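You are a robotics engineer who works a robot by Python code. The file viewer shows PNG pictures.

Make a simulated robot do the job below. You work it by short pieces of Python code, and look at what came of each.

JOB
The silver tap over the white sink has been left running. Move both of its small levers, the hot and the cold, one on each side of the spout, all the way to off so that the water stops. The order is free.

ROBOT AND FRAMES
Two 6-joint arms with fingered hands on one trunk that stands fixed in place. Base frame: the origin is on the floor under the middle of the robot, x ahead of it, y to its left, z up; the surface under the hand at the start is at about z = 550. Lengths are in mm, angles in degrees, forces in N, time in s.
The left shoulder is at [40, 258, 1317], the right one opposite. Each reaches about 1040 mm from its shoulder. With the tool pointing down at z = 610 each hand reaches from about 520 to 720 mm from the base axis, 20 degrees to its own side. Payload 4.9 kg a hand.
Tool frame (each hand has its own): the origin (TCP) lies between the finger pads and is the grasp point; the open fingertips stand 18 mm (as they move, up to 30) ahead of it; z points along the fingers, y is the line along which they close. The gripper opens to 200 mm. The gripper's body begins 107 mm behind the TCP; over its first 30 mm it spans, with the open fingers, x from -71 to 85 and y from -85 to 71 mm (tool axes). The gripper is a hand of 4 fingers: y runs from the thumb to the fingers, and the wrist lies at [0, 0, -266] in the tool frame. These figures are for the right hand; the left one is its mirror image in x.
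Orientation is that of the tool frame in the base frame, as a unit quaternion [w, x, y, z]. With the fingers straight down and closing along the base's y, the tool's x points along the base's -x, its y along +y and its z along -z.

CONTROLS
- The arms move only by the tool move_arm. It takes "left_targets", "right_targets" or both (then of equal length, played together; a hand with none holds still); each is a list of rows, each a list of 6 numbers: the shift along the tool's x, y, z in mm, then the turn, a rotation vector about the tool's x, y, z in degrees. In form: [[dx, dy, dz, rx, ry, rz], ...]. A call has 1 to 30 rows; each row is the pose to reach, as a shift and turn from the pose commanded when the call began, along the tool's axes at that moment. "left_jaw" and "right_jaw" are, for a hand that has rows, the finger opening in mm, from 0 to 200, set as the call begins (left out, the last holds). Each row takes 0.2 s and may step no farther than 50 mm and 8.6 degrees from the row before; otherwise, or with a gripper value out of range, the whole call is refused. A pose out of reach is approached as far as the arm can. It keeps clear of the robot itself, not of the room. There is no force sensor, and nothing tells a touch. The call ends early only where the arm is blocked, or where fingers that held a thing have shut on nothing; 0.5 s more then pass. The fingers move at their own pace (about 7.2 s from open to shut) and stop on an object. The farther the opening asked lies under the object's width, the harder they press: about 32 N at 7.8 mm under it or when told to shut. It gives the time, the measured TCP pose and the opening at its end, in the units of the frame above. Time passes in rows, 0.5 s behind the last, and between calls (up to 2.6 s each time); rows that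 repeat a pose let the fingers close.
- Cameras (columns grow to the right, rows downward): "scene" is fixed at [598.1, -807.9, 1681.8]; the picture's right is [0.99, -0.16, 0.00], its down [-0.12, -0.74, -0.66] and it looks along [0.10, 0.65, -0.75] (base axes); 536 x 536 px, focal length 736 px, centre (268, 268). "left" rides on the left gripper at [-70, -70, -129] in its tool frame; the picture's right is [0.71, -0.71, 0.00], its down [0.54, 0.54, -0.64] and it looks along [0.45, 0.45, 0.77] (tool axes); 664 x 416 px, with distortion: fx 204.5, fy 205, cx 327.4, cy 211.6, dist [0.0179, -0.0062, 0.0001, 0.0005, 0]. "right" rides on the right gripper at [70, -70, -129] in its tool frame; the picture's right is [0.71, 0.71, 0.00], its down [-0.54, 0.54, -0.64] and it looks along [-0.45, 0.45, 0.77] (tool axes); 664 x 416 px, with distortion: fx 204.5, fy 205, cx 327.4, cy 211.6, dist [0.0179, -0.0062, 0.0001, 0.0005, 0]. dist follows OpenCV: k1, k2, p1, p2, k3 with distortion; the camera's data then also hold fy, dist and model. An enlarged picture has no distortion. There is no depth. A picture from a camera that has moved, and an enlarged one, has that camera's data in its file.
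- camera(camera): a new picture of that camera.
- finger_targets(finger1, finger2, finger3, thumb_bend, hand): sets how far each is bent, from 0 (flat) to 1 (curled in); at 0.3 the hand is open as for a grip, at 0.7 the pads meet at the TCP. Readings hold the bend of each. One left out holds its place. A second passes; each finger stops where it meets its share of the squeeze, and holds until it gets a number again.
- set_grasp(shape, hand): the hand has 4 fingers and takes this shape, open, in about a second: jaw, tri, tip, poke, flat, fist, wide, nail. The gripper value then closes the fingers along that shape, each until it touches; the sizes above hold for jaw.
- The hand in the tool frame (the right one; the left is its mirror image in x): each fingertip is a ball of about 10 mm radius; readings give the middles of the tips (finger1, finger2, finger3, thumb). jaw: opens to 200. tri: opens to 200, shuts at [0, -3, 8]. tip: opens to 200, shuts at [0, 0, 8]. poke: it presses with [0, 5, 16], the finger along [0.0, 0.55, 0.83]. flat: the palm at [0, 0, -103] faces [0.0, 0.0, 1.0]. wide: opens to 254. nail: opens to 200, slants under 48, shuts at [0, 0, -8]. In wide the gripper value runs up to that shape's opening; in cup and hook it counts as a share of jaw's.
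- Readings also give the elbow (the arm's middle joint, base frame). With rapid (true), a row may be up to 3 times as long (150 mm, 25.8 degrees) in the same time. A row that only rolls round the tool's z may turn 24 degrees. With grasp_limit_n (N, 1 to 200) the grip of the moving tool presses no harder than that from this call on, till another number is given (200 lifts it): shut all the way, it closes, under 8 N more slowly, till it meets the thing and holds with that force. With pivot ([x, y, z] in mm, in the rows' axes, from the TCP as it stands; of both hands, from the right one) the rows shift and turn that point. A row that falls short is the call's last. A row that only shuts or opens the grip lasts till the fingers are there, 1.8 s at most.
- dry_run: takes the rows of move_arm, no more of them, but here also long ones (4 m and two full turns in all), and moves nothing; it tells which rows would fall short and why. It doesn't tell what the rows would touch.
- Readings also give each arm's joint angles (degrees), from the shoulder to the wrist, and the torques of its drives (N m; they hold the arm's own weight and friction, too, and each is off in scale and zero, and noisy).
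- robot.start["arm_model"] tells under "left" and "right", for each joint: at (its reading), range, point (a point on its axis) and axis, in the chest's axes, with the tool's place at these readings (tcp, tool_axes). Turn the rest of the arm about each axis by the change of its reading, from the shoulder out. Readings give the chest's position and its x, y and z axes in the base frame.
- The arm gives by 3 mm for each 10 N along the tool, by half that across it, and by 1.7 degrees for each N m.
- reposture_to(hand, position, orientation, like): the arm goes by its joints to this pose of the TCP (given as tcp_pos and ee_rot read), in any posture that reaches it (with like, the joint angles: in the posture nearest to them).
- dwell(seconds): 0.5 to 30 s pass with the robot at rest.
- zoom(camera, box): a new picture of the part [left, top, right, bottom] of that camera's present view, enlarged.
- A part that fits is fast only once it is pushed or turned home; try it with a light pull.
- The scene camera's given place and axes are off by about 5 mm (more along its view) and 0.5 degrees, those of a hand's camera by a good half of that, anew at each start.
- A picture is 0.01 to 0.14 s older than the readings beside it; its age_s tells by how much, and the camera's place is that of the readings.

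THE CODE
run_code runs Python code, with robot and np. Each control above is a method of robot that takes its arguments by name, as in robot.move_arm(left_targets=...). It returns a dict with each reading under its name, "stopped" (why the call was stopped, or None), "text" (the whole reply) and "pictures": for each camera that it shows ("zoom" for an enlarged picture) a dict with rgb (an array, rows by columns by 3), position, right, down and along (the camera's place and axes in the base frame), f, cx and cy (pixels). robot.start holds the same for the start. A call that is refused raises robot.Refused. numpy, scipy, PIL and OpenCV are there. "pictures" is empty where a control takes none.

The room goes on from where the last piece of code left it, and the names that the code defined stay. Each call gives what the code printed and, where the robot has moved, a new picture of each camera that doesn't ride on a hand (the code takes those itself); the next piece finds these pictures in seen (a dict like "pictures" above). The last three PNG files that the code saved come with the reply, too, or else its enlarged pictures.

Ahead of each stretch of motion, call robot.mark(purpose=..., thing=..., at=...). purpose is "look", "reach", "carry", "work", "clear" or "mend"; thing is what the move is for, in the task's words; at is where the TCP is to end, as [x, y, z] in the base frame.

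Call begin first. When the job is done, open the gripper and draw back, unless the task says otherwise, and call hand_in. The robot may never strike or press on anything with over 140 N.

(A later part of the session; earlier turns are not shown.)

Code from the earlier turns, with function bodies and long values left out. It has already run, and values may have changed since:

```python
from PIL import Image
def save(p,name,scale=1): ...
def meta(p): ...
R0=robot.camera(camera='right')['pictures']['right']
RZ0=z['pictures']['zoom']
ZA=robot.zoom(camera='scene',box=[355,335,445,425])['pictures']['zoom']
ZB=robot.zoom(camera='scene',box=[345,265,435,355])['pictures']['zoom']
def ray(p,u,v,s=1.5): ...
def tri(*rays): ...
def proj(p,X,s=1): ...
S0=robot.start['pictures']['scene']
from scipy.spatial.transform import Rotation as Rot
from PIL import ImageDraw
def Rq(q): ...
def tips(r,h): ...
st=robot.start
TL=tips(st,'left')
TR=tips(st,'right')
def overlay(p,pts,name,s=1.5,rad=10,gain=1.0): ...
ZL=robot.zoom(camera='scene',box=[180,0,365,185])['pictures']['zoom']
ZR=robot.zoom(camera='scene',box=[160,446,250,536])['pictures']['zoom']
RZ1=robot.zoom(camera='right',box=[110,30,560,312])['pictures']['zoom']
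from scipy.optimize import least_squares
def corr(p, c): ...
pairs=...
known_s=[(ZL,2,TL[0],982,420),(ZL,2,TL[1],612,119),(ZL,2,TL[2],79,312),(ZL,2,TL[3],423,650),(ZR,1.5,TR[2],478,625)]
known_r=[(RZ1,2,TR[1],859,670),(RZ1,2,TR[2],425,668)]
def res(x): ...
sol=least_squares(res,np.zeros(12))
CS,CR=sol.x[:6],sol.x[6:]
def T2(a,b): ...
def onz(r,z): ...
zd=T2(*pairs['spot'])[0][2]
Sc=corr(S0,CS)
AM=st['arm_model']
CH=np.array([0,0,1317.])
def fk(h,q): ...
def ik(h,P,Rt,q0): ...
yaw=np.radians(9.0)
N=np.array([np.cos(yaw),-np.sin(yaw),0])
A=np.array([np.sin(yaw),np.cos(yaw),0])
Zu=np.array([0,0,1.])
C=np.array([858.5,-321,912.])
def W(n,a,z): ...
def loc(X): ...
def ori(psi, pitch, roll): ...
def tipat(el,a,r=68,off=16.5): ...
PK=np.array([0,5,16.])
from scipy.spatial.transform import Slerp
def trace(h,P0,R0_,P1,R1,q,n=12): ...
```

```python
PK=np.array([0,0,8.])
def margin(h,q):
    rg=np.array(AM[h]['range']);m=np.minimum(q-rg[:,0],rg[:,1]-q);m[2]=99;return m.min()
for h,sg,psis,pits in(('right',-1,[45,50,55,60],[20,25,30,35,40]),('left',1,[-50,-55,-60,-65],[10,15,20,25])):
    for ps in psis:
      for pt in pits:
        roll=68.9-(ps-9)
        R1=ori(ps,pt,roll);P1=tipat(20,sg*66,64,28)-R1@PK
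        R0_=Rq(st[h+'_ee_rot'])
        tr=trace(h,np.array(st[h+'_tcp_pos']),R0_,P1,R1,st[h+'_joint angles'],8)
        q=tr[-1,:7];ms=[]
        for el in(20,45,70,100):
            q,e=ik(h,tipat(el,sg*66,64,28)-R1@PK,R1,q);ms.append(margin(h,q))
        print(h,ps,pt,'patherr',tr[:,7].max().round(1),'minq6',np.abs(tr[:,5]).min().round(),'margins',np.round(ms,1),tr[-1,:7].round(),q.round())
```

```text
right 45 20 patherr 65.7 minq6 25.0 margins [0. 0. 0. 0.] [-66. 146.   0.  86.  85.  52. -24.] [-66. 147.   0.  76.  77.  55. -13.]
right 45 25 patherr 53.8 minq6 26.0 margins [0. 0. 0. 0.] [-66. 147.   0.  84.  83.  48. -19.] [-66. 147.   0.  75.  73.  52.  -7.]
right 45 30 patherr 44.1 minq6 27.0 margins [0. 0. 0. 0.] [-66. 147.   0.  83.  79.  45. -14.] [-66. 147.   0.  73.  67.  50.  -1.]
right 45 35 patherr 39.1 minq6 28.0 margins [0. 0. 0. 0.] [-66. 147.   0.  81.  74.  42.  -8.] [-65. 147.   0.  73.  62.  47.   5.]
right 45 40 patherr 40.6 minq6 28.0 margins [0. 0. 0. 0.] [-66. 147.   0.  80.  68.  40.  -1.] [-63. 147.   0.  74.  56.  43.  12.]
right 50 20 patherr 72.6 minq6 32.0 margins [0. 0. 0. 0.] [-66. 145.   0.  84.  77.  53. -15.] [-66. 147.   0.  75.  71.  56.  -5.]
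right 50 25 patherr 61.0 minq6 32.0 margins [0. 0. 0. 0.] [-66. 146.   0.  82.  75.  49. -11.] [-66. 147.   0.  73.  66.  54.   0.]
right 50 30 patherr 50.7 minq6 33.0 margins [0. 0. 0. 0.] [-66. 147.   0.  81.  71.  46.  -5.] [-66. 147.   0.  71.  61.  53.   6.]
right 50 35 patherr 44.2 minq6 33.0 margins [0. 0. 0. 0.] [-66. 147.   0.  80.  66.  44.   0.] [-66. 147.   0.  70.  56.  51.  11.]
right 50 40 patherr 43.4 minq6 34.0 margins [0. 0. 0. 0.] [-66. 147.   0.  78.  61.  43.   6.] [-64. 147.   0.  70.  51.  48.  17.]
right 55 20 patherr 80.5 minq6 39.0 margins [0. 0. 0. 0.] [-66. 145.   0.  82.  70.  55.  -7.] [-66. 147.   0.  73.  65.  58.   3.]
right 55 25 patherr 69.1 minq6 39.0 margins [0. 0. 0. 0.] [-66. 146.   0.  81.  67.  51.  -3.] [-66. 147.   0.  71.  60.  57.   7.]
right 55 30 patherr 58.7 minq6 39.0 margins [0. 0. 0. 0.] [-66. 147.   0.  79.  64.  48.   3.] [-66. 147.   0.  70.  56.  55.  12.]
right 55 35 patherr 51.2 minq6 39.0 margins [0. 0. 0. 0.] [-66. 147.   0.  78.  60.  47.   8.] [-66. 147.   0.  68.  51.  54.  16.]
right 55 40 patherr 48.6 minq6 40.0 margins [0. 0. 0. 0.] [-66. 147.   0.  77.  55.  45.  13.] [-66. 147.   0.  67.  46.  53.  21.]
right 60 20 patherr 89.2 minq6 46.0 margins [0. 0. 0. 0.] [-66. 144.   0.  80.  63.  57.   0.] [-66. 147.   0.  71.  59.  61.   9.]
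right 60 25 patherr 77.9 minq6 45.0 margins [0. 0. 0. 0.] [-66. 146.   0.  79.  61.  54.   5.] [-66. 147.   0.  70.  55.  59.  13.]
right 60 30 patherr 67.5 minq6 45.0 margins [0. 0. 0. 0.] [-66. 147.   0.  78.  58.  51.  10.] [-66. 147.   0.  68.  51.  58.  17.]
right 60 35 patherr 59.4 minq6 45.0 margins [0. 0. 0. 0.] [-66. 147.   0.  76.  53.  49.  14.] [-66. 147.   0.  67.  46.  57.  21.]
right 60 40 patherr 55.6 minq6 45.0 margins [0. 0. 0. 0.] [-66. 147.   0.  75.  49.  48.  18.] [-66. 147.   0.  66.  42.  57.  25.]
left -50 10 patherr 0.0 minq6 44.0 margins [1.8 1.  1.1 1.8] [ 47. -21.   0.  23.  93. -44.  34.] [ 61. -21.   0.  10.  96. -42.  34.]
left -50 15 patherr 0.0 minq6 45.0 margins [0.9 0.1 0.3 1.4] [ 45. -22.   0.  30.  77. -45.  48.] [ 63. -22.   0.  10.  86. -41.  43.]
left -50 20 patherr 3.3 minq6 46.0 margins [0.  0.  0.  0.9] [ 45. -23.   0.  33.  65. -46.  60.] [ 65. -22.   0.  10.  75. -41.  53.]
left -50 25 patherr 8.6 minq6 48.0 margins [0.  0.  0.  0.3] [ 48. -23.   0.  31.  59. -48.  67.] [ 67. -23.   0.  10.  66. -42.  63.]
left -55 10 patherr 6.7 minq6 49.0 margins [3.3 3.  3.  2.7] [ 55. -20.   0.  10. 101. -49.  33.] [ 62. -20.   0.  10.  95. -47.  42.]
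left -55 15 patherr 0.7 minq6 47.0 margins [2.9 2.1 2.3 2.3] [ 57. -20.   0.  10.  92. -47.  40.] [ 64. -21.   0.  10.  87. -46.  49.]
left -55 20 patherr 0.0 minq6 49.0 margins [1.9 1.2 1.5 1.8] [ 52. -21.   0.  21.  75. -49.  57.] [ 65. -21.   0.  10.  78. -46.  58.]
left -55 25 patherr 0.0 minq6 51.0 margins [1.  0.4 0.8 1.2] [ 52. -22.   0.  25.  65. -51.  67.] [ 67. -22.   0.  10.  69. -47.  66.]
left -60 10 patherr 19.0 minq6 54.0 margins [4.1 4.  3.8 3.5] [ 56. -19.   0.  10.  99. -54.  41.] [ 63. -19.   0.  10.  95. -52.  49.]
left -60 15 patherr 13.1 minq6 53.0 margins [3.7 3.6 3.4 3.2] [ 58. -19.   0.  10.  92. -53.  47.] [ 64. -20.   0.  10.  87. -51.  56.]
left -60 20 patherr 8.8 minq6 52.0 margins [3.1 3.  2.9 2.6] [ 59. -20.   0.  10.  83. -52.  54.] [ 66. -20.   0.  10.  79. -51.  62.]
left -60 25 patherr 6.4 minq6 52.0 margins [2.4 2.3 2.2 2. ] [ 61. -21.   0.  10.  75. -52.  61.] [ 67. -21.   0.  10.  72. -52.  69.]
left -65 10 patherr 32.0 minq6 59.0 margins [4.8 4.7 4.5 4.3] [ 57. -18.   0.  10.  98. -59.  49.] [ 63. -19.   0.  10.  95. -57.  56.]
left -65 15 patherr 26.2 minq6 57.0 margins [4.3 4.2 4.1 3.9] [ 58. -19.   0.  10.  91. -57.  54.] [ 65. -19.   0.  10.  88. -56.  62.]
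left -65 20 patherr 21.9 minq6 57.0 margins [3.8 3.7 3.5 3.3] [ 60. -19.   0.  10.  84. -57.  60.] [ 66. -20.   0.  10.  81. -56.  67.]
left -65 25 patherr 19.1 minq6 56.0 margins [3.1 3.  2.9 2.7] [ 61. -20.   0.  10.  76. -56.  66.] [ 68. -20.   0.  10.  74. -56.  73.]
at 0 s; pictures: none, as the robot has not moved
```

```python
h='right';q0=np.array(st['right_joint angles'])
for ps,pt in[(45,20),(55,20),(55,25),(50,30),(60,25)]:
  for roll in(20,65,110,-25,-70,155,-115,-160):
    R1=ori(ps,pt,roll);P1=tipat(15,-66,64,28)-R1@PK-R1[:,2]*70
    sols=[]
    for q5,q6,q7 in[(-90,60,90),(0,60,0),(90,-60,0),(-120,-60,120),(0,-50,120),(120,50,-60),(-150,40,150)]:
        q,e=ik(h,P1,R1,[10,35,0,85,q5,q6,q7])
        if e<.5 and not any(np.abs(q-s).max()<2 for s in sols): sols.append(q)
    for q in sols:
        path=np.array([fk(h,q0+(q-q0)*s)[0] for s in np.linspace(0,1,21)])
        Rs=[fk(h,q0+(q-q0)*s)[1] for s in np.linspace(0,1,21)]
        turn=sum(np.degrees(Rot.from_matrix(a@b.T).magnitude()) for a,b in zip(Rs[1:],Rs[:-1]))
        d=path[-1]-path[0];dev=np.linalg.norm(np.cross(path-path[0],d/np.linalg.norm(d)),axis=1).max()
        print(ps,pt,roll,q.round(),'maxdq',np.abs(q-q0).max().round(),'len',np.linalg.norm(np.diff(path,axis=0),axis=1).sum().round(),np.linalg.norm(d).round(),'dev',dev.round(),'turn',round(turn))
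```

```text
45 20 20 [ 11.  39.   0.  78. -95.  56.  76.] maxdq 81.0 len 391.0 364.0 dev 62.0 turn 72
45 20 20 [ 11.  39.   0.  78. 114. -56. -74.] maxdq 204.0 len 996.0 364.0 dev 277.0 turn 206
45 20 65 [ 11.  39.   0.  78. -95.  56.  31.] maxdq 81.0 len 391.0 364.0 dev 62.0 turn 79
45 20 65 [  11.   39.    0.   78.  114.  -56. -119.] maxdq 210.0 len 996.0 364.0 dev 277.0 turn 213
45 20 110 [ 11.  39.   0.  78. -95.  56. -14.] maxdq 105.0 len 391.0 364.0 dev 62.0 turn 107
45 20 110 [  11.   39.    0.   78.  114.  -56. -164.] maxdq 255.0 len 996.0 364.0 dev 277.0 turn 228
45 20 -25 [ 11.  39.   0.  78. -95.  56. 121.] maxdq 81.0 len 391.0 364.0 dev 62.0 turn 90
45 20 -25 [ 11.  39.   0.  78. 114. -56. -29.] maxdq 204.0 len 996.0 364.0 dev 277.0 turn 210
45 20 -70 [ 11.  39.   0.  78. -95.  56. 166.] maxdq 81.0 len 391.0 364.0 dev 62.0 turn 123
45 20 -70 [ 11.  39.   0.  78. 114. -56.  16.] maxdq 204.0 len 996.0 364.0 dev 277.0 turn 222
45 20 155 [ 11.  39.   0.  78. -95.  56. -59.] maxdq 150.0 len 391.0 364.0 dev 62.0 turn 144
45 20 155 [ 11.  39.   0.  78. 114. -56. 151.] maxdq 204.0 len 996.0 364.0 dev 277.0 turn 294
45 20 -115 [ 11.  39.   0.  78. 114. -56.  61.] maxdq 204.0 len 996.0 364.0 dev 277.0 turn 241
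45 20 -160 [ 11.  39.   0.  78. 114. -56. 106.] maxdq 204.0 len 996.0 364.0 dev 277.0 turn 265
45 20 -160 [  11.   39.    0.   78.  -95.   56. -104.] maxdq 195.0 len 391.0 364.0 dev 62.0 turn 184
55 20 20 [ 21.  37.   0.  63. -99.  75.  59.] maxdq 82.0 len 424.0 366.0 dev 90.0 turn 70
55 20 20 [ 21.  37.   0.  63. 123. -75. -79.] maxdq 213.0 len 1181.0 366.0 dev 341.0 turn 233
55 20 65 [ 21.  37.   0.  63. -99.  75.  14.] maxdq 82.0 len 424.0 366.0 dev 90.0 turn 81
55 20 65 [  21.   37.    0.   63.  123.  -75. -124.] maxdq 215.0 len 1181.0 366.0 dev 341.0 turn 240
55 20 110 [ 21.  37.   0.  63. -99.  75. -31.] maxdq 122.0 len 424.0 366.0 dev 90.0 turn 111
55 20 110 [  21.   37.    0.   63.  123.  -75. -169.] maxdq 260.0 len 1181.0 366.0 dev 341.0 turn 256
55 20 -25 [ 21.  37.   0.  63. -99.  75. 104.] maxdq 82.0 len 424.0 366.0 dev 90.0 turn 86
55 20 -25 [ 21.  37.   0.  63. 123. -75. -34.] maxdq 213.0 len 1181.0 366.0 dev 341.0 turn 234
55 20 -70 [ 21.  37.   0.  63. -99.  75. 149.] maxdq 82.0 len 424.0 366.0 dev 90.0 turn 118
55 20 -70 [ 21.  37.   0.  63. 123. -75.  11.] maxdq 213.0 len 1181.0 366.0 dev 341.0 turn 243
55 20 155 [ 21.  37.   0.  63. -99.  75. -76.] maxdq 167.0 len 424.0 366.0 dev 90.0 turn 149
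55 20 155 [ 21.  37.   0.  63. 123. -75. 146.] maxdq 213.0 len 1181.0 366.0 dev 341.0 turn 307
55 20 -115 [ 21.  37.   0.  63. 123. -75.  56.] maxdq 213.0 len 1181.0 366.0 dev 341.0 turn 259
55 20 -160 [  21.   37.    0.   63.  -99.   75. -121.] maxdq 212.0 len 424.0 366.0 dev 90.0 turn 190
55 20 -160 [ 21.  37.   0.  63. 123. -75. 101.] maxdq 213.0 len 1181.0 366.0 dev 341.0 turn 281
55 25 20 [  22.   37.    0.   66. -107.   76.   65.] maxdq 82.0 len 424.0 363.0 dev 92.0 turn 66
55 25 20 [ 22.  37.   0.  66. 116. -76. -72.] maxdq 206.0 len 1156.0 363.0 dev 337.0 turn 230
55 25 65 [  22.   37.    0.   66. -107.   76.   20.] maxdq 82.0 len 424.0 363.0 dev 92.0 turn 77
55 25 65 [  22.   37.    0.   66.  116.  -76. -117.] maxdq 208.0 len 1156.0 363.0 dev 337.0 turn 238
55 25 110 [  22.   37.    0.   66. -107.   76.  -25.] maxdq 116.0 len 424.0 363.0 dev 92.0 turn 108
55 25 110 [  22.   37.    0.   66.  116.  -76. -162.] maxdq 253.0 len 1156.0 363.0 dev 337.0 turn 254
55 25 -25 [  22.   37.    0.   66. -107.   76.  110.] maxdq 82.0 len 424.0 363.0 dev 92.0 turn 82
55 25 -25 [ 22.  37.   0.  66. 116. -76. -27.] maxdq 206.0 len 1156.0 363.0 dev 337.0 turn 231
55 25 -70 [  22.   37.    0.   66. -107.   76.  155.] maxdq 82.0 len 424.0 363.0 dev 92.0 turn 115
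55 25 -70 [ 22.  37.   0.  66. 116. -76.  18.] maxdq 206.0 len 1156.0 363.0 dev 337.0 turn 240
55 25 155 [  22.   37.    0.   66. -107.   76.  -70.] maxdq 161.0 len 424.0 363.0 dev 92.0 turn 146
55 25 155 [ 22.  37.   0.  66. 116. -76. 153.] maxdq 206.0 len 1156.0 363.0 dev 337.0 turn 304
55 25 -115 [ 22.  37.   0.  66. 116. -76.  63.] maxdq 206.0 len 1156.0 363.0 dev 337.0 turn 256
55 25 -160 [  22.   37.    0.   66. -107.   76. -115.] maxdq 206.0 len 424.0 363.0 dev 92.0 turn 187
55 25 -160 [ 22.  37.   0.  66. 116. -76. 108.] maxdq 206.0 len 1156.0 363.0 dev 337.0 turn 278
50 30 20 [  19.   38.    0.   75. -114.   71.   80.] maxdq 81.0 len 410.0 361.0 dev 83.0 turn 61
50 30 20 [ 19.  38.   0.  75. 106. -71. -61.] maxdq 196.0 len 1056.0 361.0 dev 309.0 turn 217
50 30 65 [  19.   38.    0.   75. -114.   71.   35.] maxdq 81.0 len 410.0 361.0 dev 83.0 turn 70
50 30 65 [  19.   38.    0.   75.  106.  -71. -106.] maxdq 197.0 len 1056.0 361.0 dev 309.0 turn 224
50 30 110 [  19.   38.    0.   75. -114.   71.  -10.] maxdq 101.0 len 410.0 361.0 dev 83.0 turn 101
50 30 110 [  19.   38.    0.   75.  106.  -71. -151.] maxdq 242.0 len 1056.0 361.0 dev 309.0 turn 241
50 30 -25 [  19.   38.    0.   75. -114.   71.  125.] maxdq 81.0 len 410.0 361.0 dev 83.0 turn 81
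50 30 -25 [ 19.  38.   0.  75. 106. -71. -16.] maxdq 196.0 len 1056.0 361.0 dev 309.0 turn 219
50 30 -70 [  19.   38.    0.   75. -114.   71.  170.] maxdq 81.0 len 410.0 361.0 dev 83.0 turn 116
50 30 -70 [ 19.  38.   0.  75. 106. -71.  29.] maxdq 196.0 len 1056.0 361.0 dev 309.0 turn 229
50 30 155 [  19.   38.    0.   75. -114.   71.  -55.] maxdq 146.0 len 410.0 361.0 dev 83.0 turn 140
50 30 155 [ 19.  38.   0.  75. 106. -71. 164.] maxdq 196.0 len 1056.0 361.0 dev 309.0 turn 297
50 30 -115 [ 19.  38.   0.  75. 106. -71.  74.] maxdq 196.0 len 1056.0 361.0 dev 309.0 turn 246
50 30 -160 [ 19.  38.   0.  75. 106. -71. 119.] maxdq 196.0 len 1056.0 361.0 dev 309.0 turn 269
50 30 -160 [  19.   38.    0.   75. -114.   71. -100.] maxdq 191.0 len 410.0 361.0 dev 83.0 turn 182
60 25 20 [  28.   36.    0.   58. -110.   85.   56.] maxdq 83.0 len 456.0 365.0 dev 111.0 turn 66
60 25 20 [ 28.  36.   0.  58. 119. -85. -75.] maxdq 209.0 len 1261.0 365.0 dev 372.0 turn 246
60 25 65 [  28.   36.    0.   58. -110.   85.   11.] maxdq 83.0 len 456.0 365.0 dev 111.0 turn 79
60 25 65 [  28.   36.    0.   58.  119.  -85. -120.] maxdq 211.0 len 1261.0 365.0 dev 372.0 turn 254
60 25 110 [  28.   36.    0.   58. -110.   85.  -34.] maxdq 125.0 len 456.0 365.0 dev 111.0 turn 111
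60 25 110 [  28.   36.    0.   58.  119.  -85. -165.] maxdq 256.0 len 1261.0 365.0 dev 372.0 turn 270
60 25 -25 [  28.   36.    0.   58. -110.   85.  101.] maxdq 83.0 len 456.0 365.0 dev 111.0 turn 81
60 25 -25 [ 28.  36.   0.  58. 119. -85. -30.] maxdq 209.0 len 1261.0 365.0 dev 372.0 turn 245
60 25 -70 [  28.   36.    0.   58. -110.   85.  146.] maxdq 83.0 len 456.0 365.0 dev 111.0 turn 114
60 25 -70 [ 28.  36.   0.  58. 119. -85.  15.] maxdq 209.0 len 1261.0 365.0 dev 372.0 turn 252
60 25 155 [  28.   36.    0.   58. -110.   85.  -79.] maxdq 170.0 len 456.0 365.0 dev 111.0 turn 149
60 25 155 [ 28.  36.   0.  58. 119. -85. 150.] maxdq 209.0 len 1261.0 365.0 dev 372.0 turn 311
60 25 -115 [ 28.  36.   0.  58. 119. -85.  60.] maxdq 209.0 len 1261.0 365.0 dev 372.0 turn 266
60 25 -160 [  28.   36.    0.   58. -110.   85. -124.] maxdq 215.0 len 456.0 365.0 dev 111.0 turn 190
60 25 -160 [ 28.  36.   0.  58. 119. -85. 105.] maxdq 209.0 len 1261.0 365.0 dev 372.0 turn 286
at 0 s; pictures: none, as the robot has not moved
```

```python
WS0=robot.zoom(camera='scene',box=[220,255,310,345])['pictures']['zoom'];save(WS0,'ws0.png')
R_r=ori(40,25,35);PKp=np.array([0,5,16.])
robot.mark(purpose='reach',thing='cold lever',at=(tipat(20,-70)-R_r@PKp).tolist())
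r=robot.set_grasp(shape='poke',hand='right');print(r['text'])
R1c=robot.camera(camera='right')['pictures']['right'];save(R1c,'r1.png',1.5)
```

```text
t: 1.6
left_tcp_pos: [736.8, 56.5, 1103.9]
left_ee_rot: [0.0, 0.183, 0.983, 0.0]
left_grip_width: 199.7
left_shape: jaw
left_bend: [0.3, 0.3, 0.3, 0.3]
left_fingertips: [[-109.6, -0.2, 7.8], [0.2, 110.1, 8.2], [109.1, 0.1, 7.8], [0.3, -109.7, 8.1]]
left_joint angles: [67.4, -18.1, 0.0, 49.9, 66.4, -163.9, 156.2]
left_joint torques: [32.39, -6.04, 1.65, 8.1, -0.31, 0.92, 0.05]
left_elbow: [379.3, 141.8, 1211.7]
right_tcp_pos: [486.4, -554.1, 1172.0]
right_ee_rot: [0.0, 0.183, 0.983, 0.001]
right_grip_width: 0.2
right_shape: poke
right_bend: [0.75, 0.75, 0.75, 0.85]
right_fingertips: [[32.5, 0.2, -36.7], [-0.1, 31.1, -34.8], [-33.2, 0.2, -36.8], [-0.8, 0.5, 6.5]]
right_joint angles: [-6.2, 119.5, 0.0, 99.4, -90.2, 94.8, 90.9]
right_joint torques: [15.21, 17.21, 0.39, -4.64, 0.0, 0.02, -0.13]
right_elbow: [92.1, -586.1, 1494.8]
chest position: [-0.3, -0.4, 1316.7]
chest axes: [[1.0, 0.0, 0.0], [0.0, 1.0, 0.0], [0.0, 0.0, 1.0]]
at 2 s; pictures: scene, ws0.png, r1.png
```

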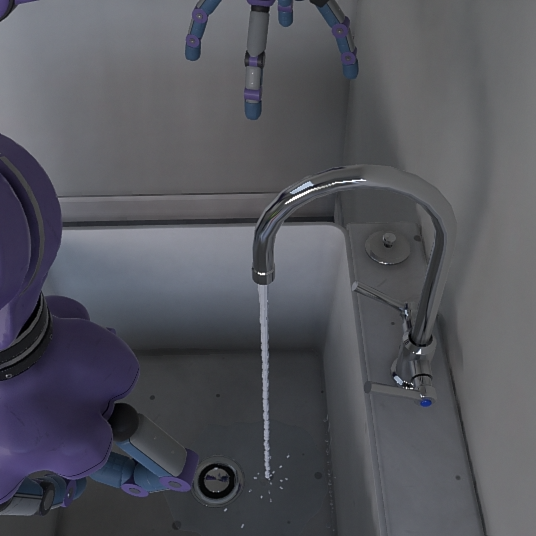

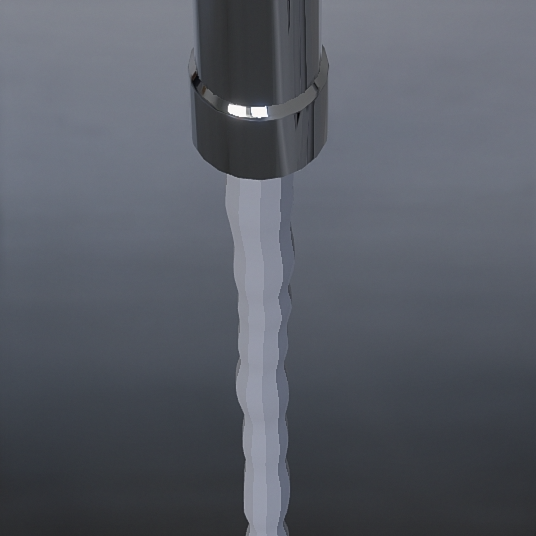

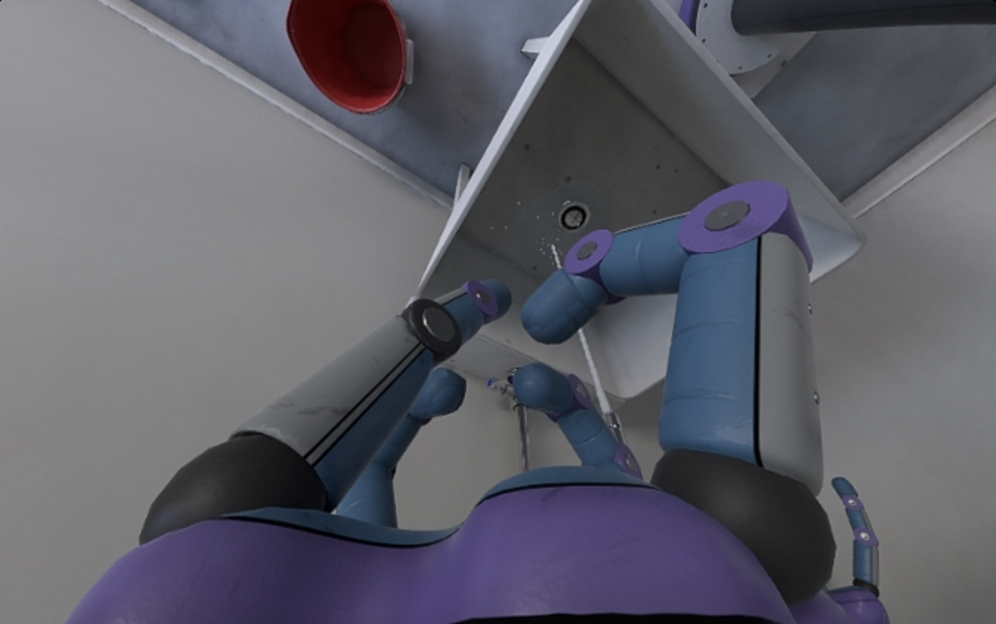

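```python
Pr=np.array(r['right_tcp_pos']);Rr=Rq(r['right_ee_rot'])
def tool_hit(p,u,v,ax,val):
    o,d=ray(corr(p,CR),u,v);o=Rr.T@(o-Pr);d=Rr.T@d;return (o+d*(val-o[ax])/d[ax]).round(1)
print('pip',tool_hit(R1c,729,215,1,-12),'dip',tool_hit(R1c,587,251,1,-11),'tipend',tool_hit(R1c,532,335,1,0))
print('th1',tool_hit(R1c,437,323,0,12),'th2',tool_hit(R1c,481,298,0,11),'thbase',tool_hit(R1c,240,515,0,0),'f1base',tool_hit(R1c,740,520,1,0))
# spout in its plane a=0
def on_a(rr,a):
    o,d=rr;return loc(o+d*(a-(o-C)@A)/(d@A))
for uv in[(263,279),(265,228),(290,200),(330,181),(380,176),(425,193),(445,230),(436,280),(421,342)]: print(uv,on_a(ray(Sc,*uv,1),0))
print('plug',loc(onz(ray(Sc,387,248,1),865)),loc(onz(ray(Sc,410,248,1),865)))
print('deck front',loc([765.6,-520.2,861]),loc([836.2,-43.7,861]),'wall',loc([880,-539.2,861]),loc([951.1,-65.4,861]),loc([908.3,-392.1,861]),'front',loc([307,-297,861]),loc([355,-529,861]))
```

```text
pip [ 89.2 -12.  -57.6] dip [ 57.6 -11.  -31.3] tipend [ 22.9   0.  -39.3]
th1 [ 12.  -36.6 -53.4] th2 [ 11.  -17.2 -20.1] thbase [   0.   -58.2 -109.5] f1base [  58.     0.  -109.7]
(263, 279) [-190.1   -0.   143.6]
(265, 228) [-187.1   -0.   224.6]
(290, 200) [-162.3   -0.   263.9]
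(330, 181) [-124.5   -0.   288.6]
(380, 176) [-77.4  -0.  294.5]
(425, 193) [-31.1  -0.  271.9]
(445, 230) [ -2.5   0.  219.6]
(436, 280) [  1.6  -0.  139.6]
(421, 342) [ 3.  -0.  20.5]
plug [ -6.8 218.1 -47. ] [ 27.5 217.8 -47. ]
deck front [ -60.6 -211.3  -51. ] [-65.4 270.4 -51. ] wall [  55.4 -212.2  -51. ] [ 51.5 266.9 -51. ] [ 60.3 -62.4 -51. ] front [-548.5  -62.6  -51. ] [-464.8 -284.2  -51. ]
at 2 s; pictures: none, as the robot has not moved
```

```python
def seg(a,b,rad,n=8): return [np.r_[np.array(a)+(np.array(b)-np.array(a))*s,rad] for s in np.linspace(0,1,n)]
def hand_model(h):
    S=[]
    for d in([1,0],[0,1],[-1,0]):
        P=lambda rr,z:[d[0]*rr,d[1]*rr,z]
        S+=seg(P(55,-112),P(89,-57),15)+seg(P(89,-57),P(57,-31),13)+seg(P(57,-31),P(32,-36),11.5,5)
    S+=seg([0,-55,-112],[0,-37,-53],15)+seg([0,-37,-53],[0,-17,-20],13)
    S+=[np.r_[0,0,-165,72],np.r_[0,0,-215,60],np.r_[0,0,-266,70]]
    S+=[np.r_[(70 if h=='right' else -70),-70,-135,28]]
    return np.array(S)
TH=np.array([0,0,7.])
sp=[(-190,144),(-188,225),(-162,264),(-124,289),(-77,295),(-31,272),(-2,220),(0,140),(0,30)]
SP=np.array(sum([seg(W(a[0],0,a[1]),W(b[0],0,b[1]),13) for a,b in zip(sp,sp[1:])],[])+seg(W(0,0,-50),W(0,0,20),23)+seg(W(0,-62,0),W(0,62,0),15))
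WT=np.array(seg(W(-189,0,144),W(-189,0,-300),5,60));PL=np.array([np.r_[W(-7,218,-65),42]])
def lever(el,sg):
    e=np.radians(el);return np.array(seg(W(0,sg*64,0),W(-82*np.cos(e),sg*75,82*np.sin(e)),6.5,20))
def dist(S,E): return (np.linalg.norm(S[:,None,:3]-E[None,:,:3],axis=2)-S[:,None,3]-E[None,:,3]).min()
def clear(h,P,R,el):
    M=hand_model(h);S=np.c_[M[:,:3]@R.T+P,M[:,3]];L=np.array([loc(x) for x in S[:,:3]])
    wall=(53-L[:,0]-S[:,3]).min()
    dh=np.maximum(0,np.minimum(-68-L[:,0],255-np.abs(L[:,1])));deck=(np.hypot(dh,np.maximum(0,L[:,2]+51))-S[:,3]).min()
    return np.array([wall,deck,dist(S,SP),dist(S,WT),dist(S,PL),dist(S,lever(el,-1 if h=='right' else 1))])
print('wall deck spout water plug lever')
for h,sg,opts in(('right',-1,[(ps,pt,ro) for ps in(35,42) for pt in(15,22) for ro in(20,40)]),('left',1,[(ps,pt,ro) for ps in(-48,-52) for pt in(8,14) for ro in(-45,0,45,90,135)])):
    for o in opts:
        R1=ori(*o);cl=[];ms=[];es=[];q=[10,35,0,80,-90,50,60] if h=='right' else [50,-20,0,25,80,-45,o[2]-80]
        for el in(20,30,45,60,75,90,97):
            P=tipat(el,sg*72,70,17)-R1@TH;cl.append(clear(h,P,R1,np.clip(el,30,90)));q,e=ik(h,P,R1,q);ms.append(margin(h,q));es.append(e)
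        th=R1@np.array([0,.55,.83])
        print(h,o,np.min(cl,0).round(),'thumb',np.array([th@N,th@A,th[2]]),'jm',round(min(ms),1),round(max(es),1),q.round())
```

```text
wall deck spout water plug lever
right (35, 15, 20) [ 43.  43.  49.  25. 251.  17.] thumb [0.66 0.69 0.28] jm 50.4 0.0 [  25.   27.    0.   70. -111.   48.   88.]
right (35, 15, 40) [ 46.  45.  50.  42. 254.  17.] thumb [0.54 0.81 0.19] jm 50.4 0.0 [  25.   27.    0.   70. -111.   48.   68.]
right (35, 22, 20) [ 38.  47.  46.  26. 253.  15.] thumb [0.68 0.71 0.17] jm 39.5 0.0 [  27.   27.    0.   72. -125.   55.   96.]
right (35, 22, 40) [ 38.  48.  43.  44. 258.  17.] thumb [0.56 0.82 0.08] jm 39.5 0.0 [  27.   27.    0.   72. -125.   55.   76.]
right (42, 15, 20) [ 30.  42.  49.  37. 258.  16.] thumb [0.57 0.77 0.28] jm 51.2 0.0 [  30.   28.    0.   63. -106.   58.   75.]
right (42, 15, 40) [ 36.  43.  51.  54. 261.  16.] thumb [0.44 0.87 0.19] jm 51.2 0.0 [  30.   28.    0.   63. -106.   58.   55.]
right (42, 22, 20) [ 26.  46.  49.  38. 261.  14.] thumb [0.59 0.78 0.17] jm 45.2 0.0 [  32.   28.    0.   65. -119.   63.   83.]
right (42, 22, 40) [ 29.  47.  48.  55. 265.  16.] thumb [0.45 0.88 0.08] jm 45.2 0.0 [  32.   28.    0.   65. -119.   63.   63.]
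left (-48, 8, -45) [36. 27. 49. 58. 54. 14.] thumb [ 0.3  -0.91  0.27] jm 0.7 12.6 [  61.  -21.    0.   10.  100.  -40. -143.]
left (-48, 8, 0) [23. 27. 44. 40. 43. 16.] thumb [ 0.6  -0.67  0.43] jm 0.7 12.6 [ 61. -21.   0.  10. 100. -40. -98.]
left (-48, 8, 45) [36. -7. 49. 58. 28. 19.] thumb [ 0.88 -0.39  0.27] jm 0.7 12.6 [ 61. -21.   0.  10. 100. -40. -53.]
left (-48, 8, 90) [23. 22. 34. 84. 43. 14.] thumb [ 0.96 -0.24 -0.12] jm 0.7 12.6 [ 61. -21.   0.  10. 100. -40.  -8.]
left (-48, 8, 135) [36. -7. 50. 66. 28.  6.] thumb [ 0.8  -0.31 -0.5 ] jm 0.7 12.6 [ 61. -21.   0.  10. 100. -40.  37.]
left (-48, 14, -45) [31. 35. 52. 56. 65. 15.] thumb [ 0.31 -0.93  0.18] jm 0.0 7.4 [  63.  -22.    0.   10.   87.  -38. -132.]
left (-48, 14, 0) [22. 42. 47. 39. 48. 15.] thumb [ 0.63 -0.7   0.33] jm 0.0 7.5 [ 63. -22.   0.  10.  87. -38. -87.]
left (-48, 14, 45) [31.  1. 51. 56. 31. 19.] thumb [ 0.89 -0.41  0.18] jm 0.0 7.5 [ 63. -22.   0.  10.  87. -38. -42.]
left (-48, 14, 90) [22. 27. 41. 82. 48. 13.] thumb [ 0.95 -0.23 -0.2 ] jm 0.0 7.5 [ 63. -22.   0.  10.  87. -38.   3.]
left (-48, 14, 135) [31.  1. 55. 69. 31.  4.] thumb [ 0.76 -0.27 -0.58] jm 0.0 7.4 [ 63. -22.   0.  10.  87. -38.  48.]
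left (-52, 8, -45) [30. 24. 49. 64. 45. 14.] thumb [ 0.23 -0.93  0.27] jm 2.3 21.5 [  62.  -20.    0.   10.   99.  -44. -140.]
left (-52, 8, 0) [15. 24. 44. 48. 41. 15.] thumb [ 0.55 -0.71  0.43] jm 2.3 21.5 [ 62. -20.   0.  10.  99. -44. -95.]
left (-52, 8, 45) [30. -9. 49. 64. 23. 19.] thumb [ 0.85 -0.45  0.27] jm 2.3 21.5 [ 62. -20.   0.  10.  99. -44. -50.]
left (-52, 8, 90) [15. 20. 34. 89. 41. 14.] thumb [ 0.94 -0.31 -0.12] jm 2.3 21.5 [ 62. -20.   0.  10.  99. -44.  -5.]
left (-52, 8, 135) [30. -9. 50. 73. 23.  6.] thumb [ 0.78 -0.37 -0.5 ] jm 2.3 21.5 [ 62. -20.   0.  10.  99. -44.  40.]
left (-52, 14, -45) [26. 28. 52. 60. 57. 14.] thumb [ 0.25 -0.95  0.18] jm 1.3 16.5 [  63.  -21.    0.   10.   88.  -43. -130.]
left (-52, 14, 0) [14. 41. 47. 47. 46. 15.] thumb [ 0.58 -0.74  0.33] jm 1.3 16.5 [ 63. -21.   0.  10.  88. -43. -85.]
left (-52, 14, 45) [26. -2. 52. 60. 26. 19.] thumb [ 0.86 -0.47  0.18] jm 1.3 16.5 [ 63. -21.   0.  10.  88. -43. -40.]
left (-52, 14, 90) [14. 24. 41. 89. 46. 12.] thumb [ 0.93 -0.3  -0.2 ] jm 1.3 16.5 [ 63. -21.   0.  10.  88. -43.   5.]
left (-52, 14, 135) [26. -2. 55. 76. 26.  4.] thumb [ 0.74 -0.32 -0.58] jm 1.3 16.4 [ 63. -21.   0.  10.  88. -43.  50.]
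at 2 s; pictures: none, as the robot has not moved
```

```python
R_r=ori(40,18,38)
Pstart=tipat(18,-72,70,17)-R_r@TH
Ppre=Pstart-45*N-55*A+15*Zu
q0=np.array(r['right_joint angles']);qpre,e=ik('right',Ppre,R_r,[10,35,0,80,-90,50,60]);print(Ppre,qpre,e)
for s in np.linspace(0,1,11):
    p,R,pts=fk('right',q0+(qpre-q0)*s);print(round(s,1),p.round(),clear('right',p,R,30).round(),'elbow',pts[3].round(),'wrist',pts[5].round())
def quat(R): q=Rot.from_matrix(R).as_quat();return [float(q[3]),float(q[0]),float(q[1]),float(q[2])]
```

```text
[ 717.54 -431.59  934.63] [  7.01  40.6    0.    81.17 -90.87  47.08  62.59] 3.7348995202653785e-13
0.0 [ 486. -554. 1172.] [282. 318. 226. 273. 587. 366.] elbow [  92. -583. 1496.] wrist [ 486. -554. 1437.]
0.1 [ 509. -558. 1147.] [263. 291. 221. 265. 578. 346.] elbow [  84. -605. 1451.] wrist [ 481. -586. 1410.]
0.2 [ 533. -559. 1123.] [246. 264. 215. 255. 566. 324.] elbow [  78. -621. 1403.] wrist [ 476. -614. 1377.]
0.3 [ 556. -557. 1098.] [229. 236. 209. 244. 549. 301.] elbow [  74. -629. 1354.] wrist [ 473. -635. 1339.]
0.4 [ 580. -552. 1074.] [213. 208. 201. 231. 529. 275.] elbow [  73. -631. 1303.] wrist [ 471. -649. 1296.]
0.5 [ 604. -543. 1049.] [199. 177. 192. 215. 505. 248.] elbow [  73. -626. 1253.] wrist [ 471. -656. 1250.]
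0.6 [ 627. -531. 1025.] [185. 146. 180. 196. 479. 218.] elbow [  76. -613. 1204.] wrist [ 473. -655. 1202.]
0.7 [ 651. -513. 1001.] [173. 109. 164. 175. 449. 186.] elbow [  81. -594. 1157.] wrist [ 477. -645. 1154.]
0.8 [ 673. -492.  978.] [162.  67. 142. 150. 415. 152.] elbow [  88. -569. 1113.] wrist [ 483. -626. 1106.]
0.9 [ 696. -464.  955.] [152.  29. 116. 123. 377. 116.] elbow [  97. -537. 1074.] wrist [ 491. -598. 1059.]
1.0 [ 718. -432.  935.] [143.  10.  89.  90. 333.  81.] elbow [ 107. -501. 1040.] wrist [ 501. -562. 1017.]
at 2 s; pictures: none, as the robot has not moved
```

```python
R_r=ori(38,24,38)
Pstart=tipat(18,-72,70,17)-R_r@TH
Ppre=Pstart-45*N-50*A+30*Zu
qpre,e=ik('right',Ppre,R_r,qpre);print(Ppre,qpre,e)
cl=np.array([clear('right',*fk('right',q0+(qpre-q0)*s)[:2],30) for s in np.linspace(0,1,21)]);print(cl.min(0),clear('right',Pstart,R_r,30))
if cl.min()>30:
    robot.mark(purpose='reach',thing='cold lever',at=Ppre.tolist())
    r=robot.reposture_to(hand='right',position=Ppre.tolist(),orientation=quat(R_r),like=qpre.tolist());print(r['text'])
    R2=robot.camera(camera='right')['pictures']['right'];save(R2,'r2.png',1.5)
```

```text
[ 718.43 -426.32  950.31] [   7.52   42.01    0.     86.93 -106.37   48.99   79.11] 4.362701147852674e-13
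[140.2   38.44  72.25  78.44 331.61  77.83] [ 95.2   46.1   63.    47.32 261.6   18.17]
t: 6.4
left_tcp_pos: [736.8, 56.5, 1103.9]
left_ee_rot: [0.0, 0.183, 0.983, 0.0]
left_grip_width: 199.8
left_shape: jaw
left_bend: [0.3, 0.3, 0.3, 0.3]
left_fingertips: [[-109.6, -0.2, 7.8], [0.2, 110.1, 8.2], [109.1, 0.1, 7.8], [0.3, -109.7, 8.1]]
left_joint angles: [67.4, -18.1, 0.0, 49.9, 66.4, -163.9, 156.2]
left_joint torques: [32.43, -5.18, 1.72, 8.83, -0.31, 0.83, 0.1]
left_elbow: [379.3, 141.8, 1211.7]
right_tcp_pos: [718.9, -427.1, 950.7]
right_ee_rot: [0.413, 0.167, 0.822, 0.353]
right_grip_width: 0.2
right_shape: poke
right_bend: [0.75, 0.75, 0.75, 0.82]
right_fingertips: [[33.8, -0.1, -38.4], [0.2, 34.5, -38.6], [-34.2, 0.2, -38.8], [0.0, 0.0, 8.0]]
right_joint angles: [7.6, 42.1, 0.0, 86.9, -106.5, 49.2, 79.2]
right_joint torques: [17.86, 14.23, 0.34, 8.57, 1.01, -0.52, -0.11]
right_elbow: [108.4, -507.2, 1046.1]
chest position: [-0.3, -0.4, 1316.7]
chest axes: [[1.0, 0.0, 0.0], [0.0, 1.0, 0.0], [0.0, 0.0, 1.0]]
at 6 s; pictures: scene, r2.png
```

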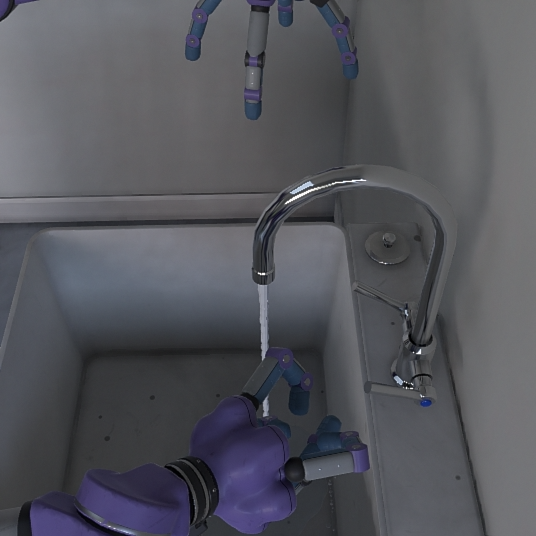

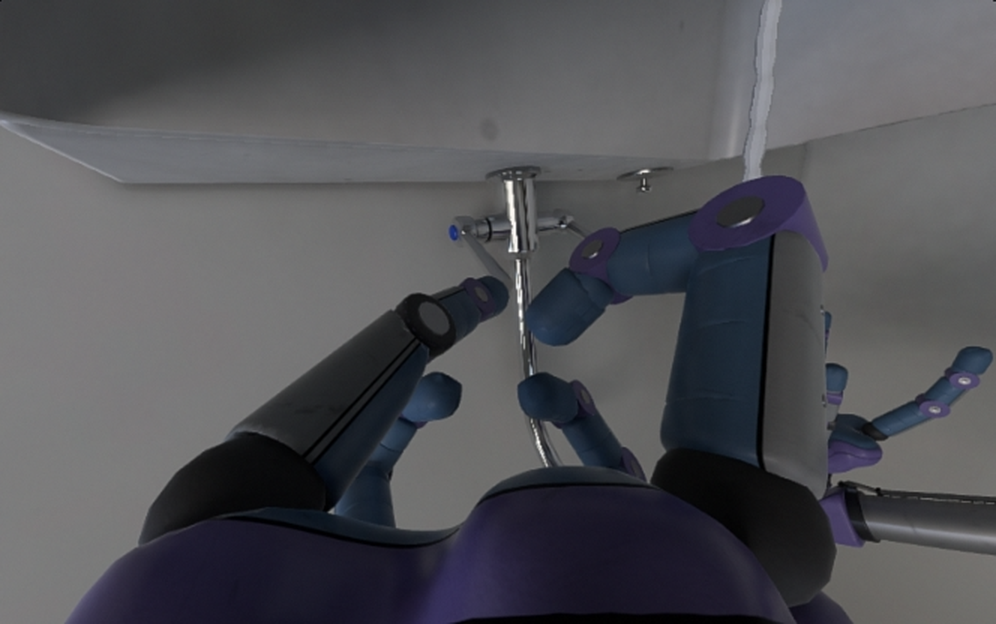

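```python
RZ2=robot.zoom(camera='right',box=[270,105,430,205])['pictures']['zoom']
PTS={k:T2(a,b)[0] for k,(a,b) in pairs.items()}
overlay(corr(RZ2,CR),[PTS['coldtip'],PTS['blue'],PTS['hottip'],tips(r,'right')[3],C,W(0,64,0),W(0,-64,0)],'rz2.png',2,6,1.6)
```

```text
at 6 s; pictures: rz2.png
```

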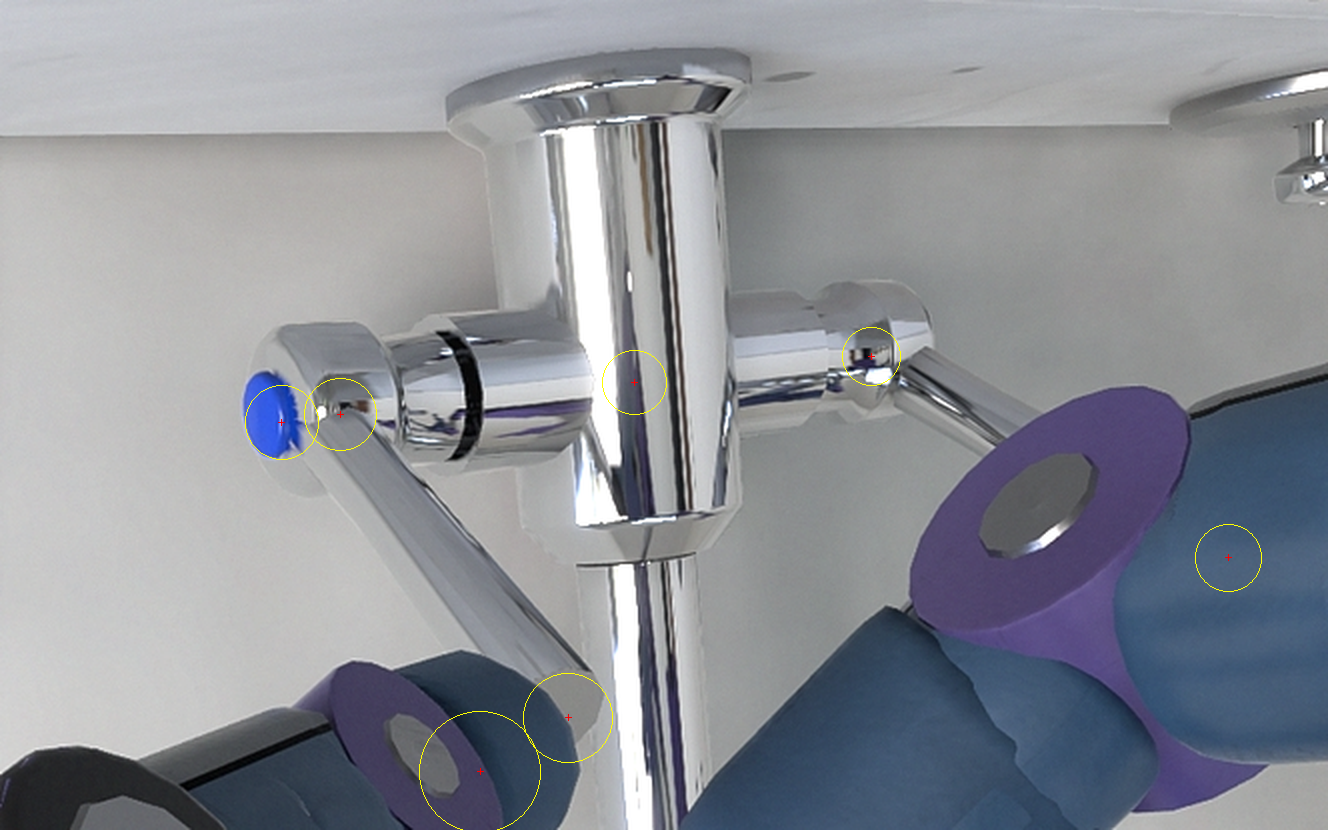

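```python
TH=np.array([0,0,8.])
CMD={'right':(Ppre.copy(),R_r.copy()),'left':(np.array(st['left_tcp_pos']),Rq(st['left_ee_rot']))}
def rows(h,poses):
    P0,R0_=CMD[h]
    return [[float(x) for x in np.r_[R0_.T@(P-P0),np.degrees(Rot.from_matrix(R0_.T@R).as_rotvec())]] for P,R in poses]
def go(h,poses,**kw):
    r=robot.move_arm(**{h+'_targets':rows(h,poses)},**kw);CMD[h]=poses[-1]
    print('stopped',r['stopped'],'t',r['t'],'tcp',r[h+'_tcp_pos'],'err(n,a,z)',loc(r[h+'_tcp_pos'])-loc(poses[-1][0]))
    for k in('_ee_rot','_bend','_fingertips','_joint angles','_joint torques'): print(k,r[h+k])
    return r
def coldpose(el,rr=69,off=17,a=-69): return (tipat(el,a,rr,off)-R_r@TH,R_r)
P1=coldpose(20)[0]
mid=Ppre+(P1-Ppre)*0.6-10*Zu
bez=lambda a,b,c,s:(1-s)**2*a+2*s*(1-s)*b+s*s*c
poses=[(bez(Ppre,mid,P1,s),R_r) for s in(.15,.38,.62,.84,1)]+[coldpose(e) for e in(24,28,32,36,40)]
print([loc(P+R@TH) for P,R in poses]);print(np.min([clear('right',P,R,30) for P,R in poses[:7]],0))
robot.mark(purpose='work',thing='cold lever',at=poses[-1][0].tolist())
r=go('right',poses)
RZ3=robot.zoom(camera='right',box=[230,110,430,250])['pictures']['zoom']
def levtip(el,sg): e=np.radians(el);return W(-83.5*np.cos(e),sg*75.5-2,83.5*np.sin(e))
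overlay(corr(RZ3,CR),[levtip(e,-1) for e in(30,40,50)],'rz3.png',1.5,6,1.6)
ZA3=robot.zoom(camera='scene',box=[335,320,455,440])['pictures']['zoom'];overlay(corr(ZA3,CS),[levtip(e,-1) for e in(30,40,50)],'za3.png',1.5,6,1.6)
WS1=robot.zoom(camera='scene',box=[220,255,310,345])['pictures']['zoom'];save(WS1,'ws1.png')
```

```text
[array([-108.1, -112.2,   27.7]), array([-96.7, -99. ,  18.6]), array([-85.8, -86.5,  12. ]), array([-76.7, -76. ,   8.6]), array([-70.7, -69. ,   7.6]), array([-69.9, -69. ,  12.5]), array([-68.9, -69. ,  17.4]), array([-67.5, -69. ,  22.1]), array([-65.8, -69. ,  26.8]), array([-63.8, -69. ,  31.3])]
[ 93.    38.68  57.37  44.95 260.41  16.65]
stopped None t 8.8 tcp [778.3, -382.8, 944.9] err(n,a,z) [ 0.  -0.1 -1.7]
_ee_rot [0.413, 0.167, 0.823, 0.352]
_bend [0.75, 0.75, 0.75, 0.8]
_fingertips [[33.8, -0.1, -38.4], [0.2, 34.5, -38.6], [-34.2, 0.2, -38.8], [0.0, 0.0, 8.0]]
_joint angles [18.3, 30.4, 0.0, 79.1, -120.7, 55.1, 77.5]
_joint torques [23.84, 11.42, 0.49, 11.02, 1.39, -1.17, -0.15]
at 9 s; pictures: scene, rz3.png, za3.png, ws1.png
```

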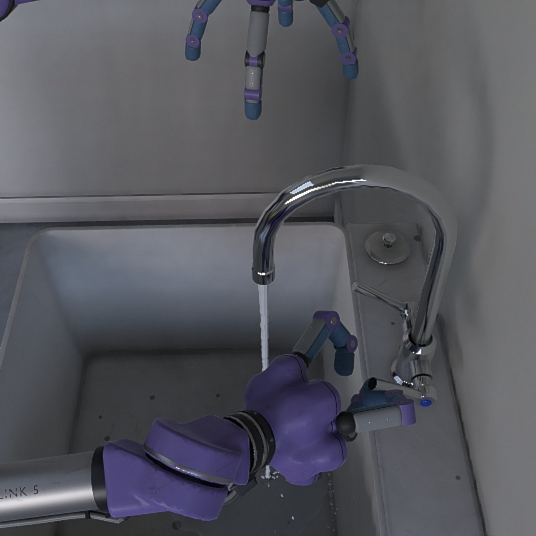

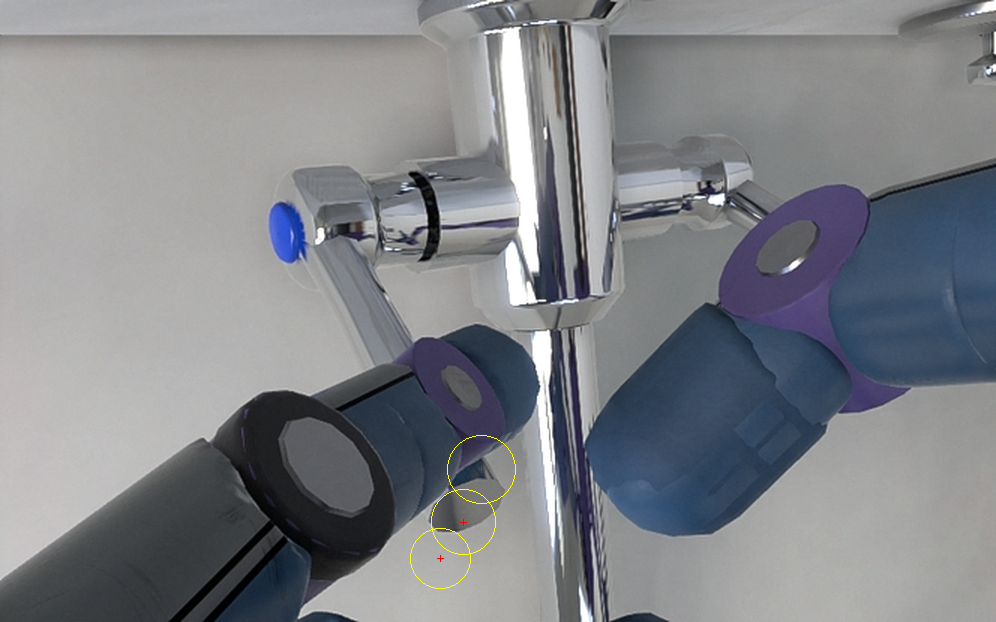

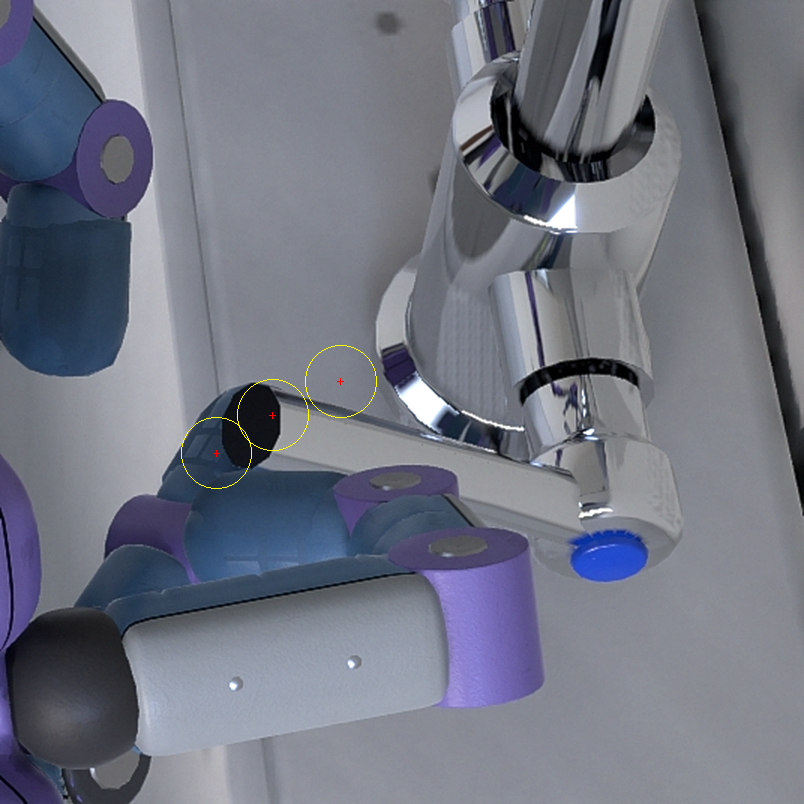

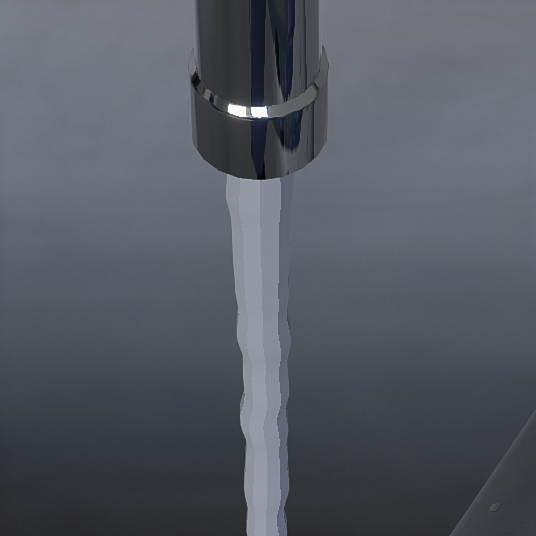

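```python
poses=[coldpose(e) for e in(44,49,54,59,64,69,74,78,82)]
robot.mark(purpose='work',thing='cold lever',at=poses[-1][0].tolist())
r=go('right',poses)
def look_cold(els):
    global RZ3,ZA3,WS1
    RZ3=robot.zoom(camera='right',box=[230,70,450,250])['pictures']['zoom']
    overlay(corr(RZ3,CR),[levtip(e,-1) for e in els],'rz3.png',1.5,6,1.6)
    ZA3=robot.zoom(camera='scene',box=[370,310,490,430])['pictures']['zoom'];overlay(corr(ZA3,CS),[levtip(e,-1) for e in els],'za3.png',1.5,6,1.6)
    WS1=robot.zoom(camera='scene',box=[220,255,310,345])['pictures']['zoom'];save(WS1,'ws1.png')
look_cold((70,80,90))
```

```text
stopped None t 11.5 tcp [814.7, -388.3, 981.8] err(n,a,z) [-0.5  0.2  0.6]
_ee_rot [0.413, 0.166, 0.823, 0.354]
_bend [0.75, 0.75, 0.75, 0.82]
_fingertips [[33.8, -0.1, -38.4], [0.2, 34.5, -38.6], [-34.2, 0.2, -38.8], [-0.7, 0.4, 7.0]]
_joint angles [26.1, 28.8, 0.0, 73.9, -124.8, 59.6, 76.7]
_joint torques [25.78, 11.07, 0.34, 10.18, 0.93, -1.32, -0.11]
at 12 s; pictures: scene, rz3.png, za3.png, ws1.png
```

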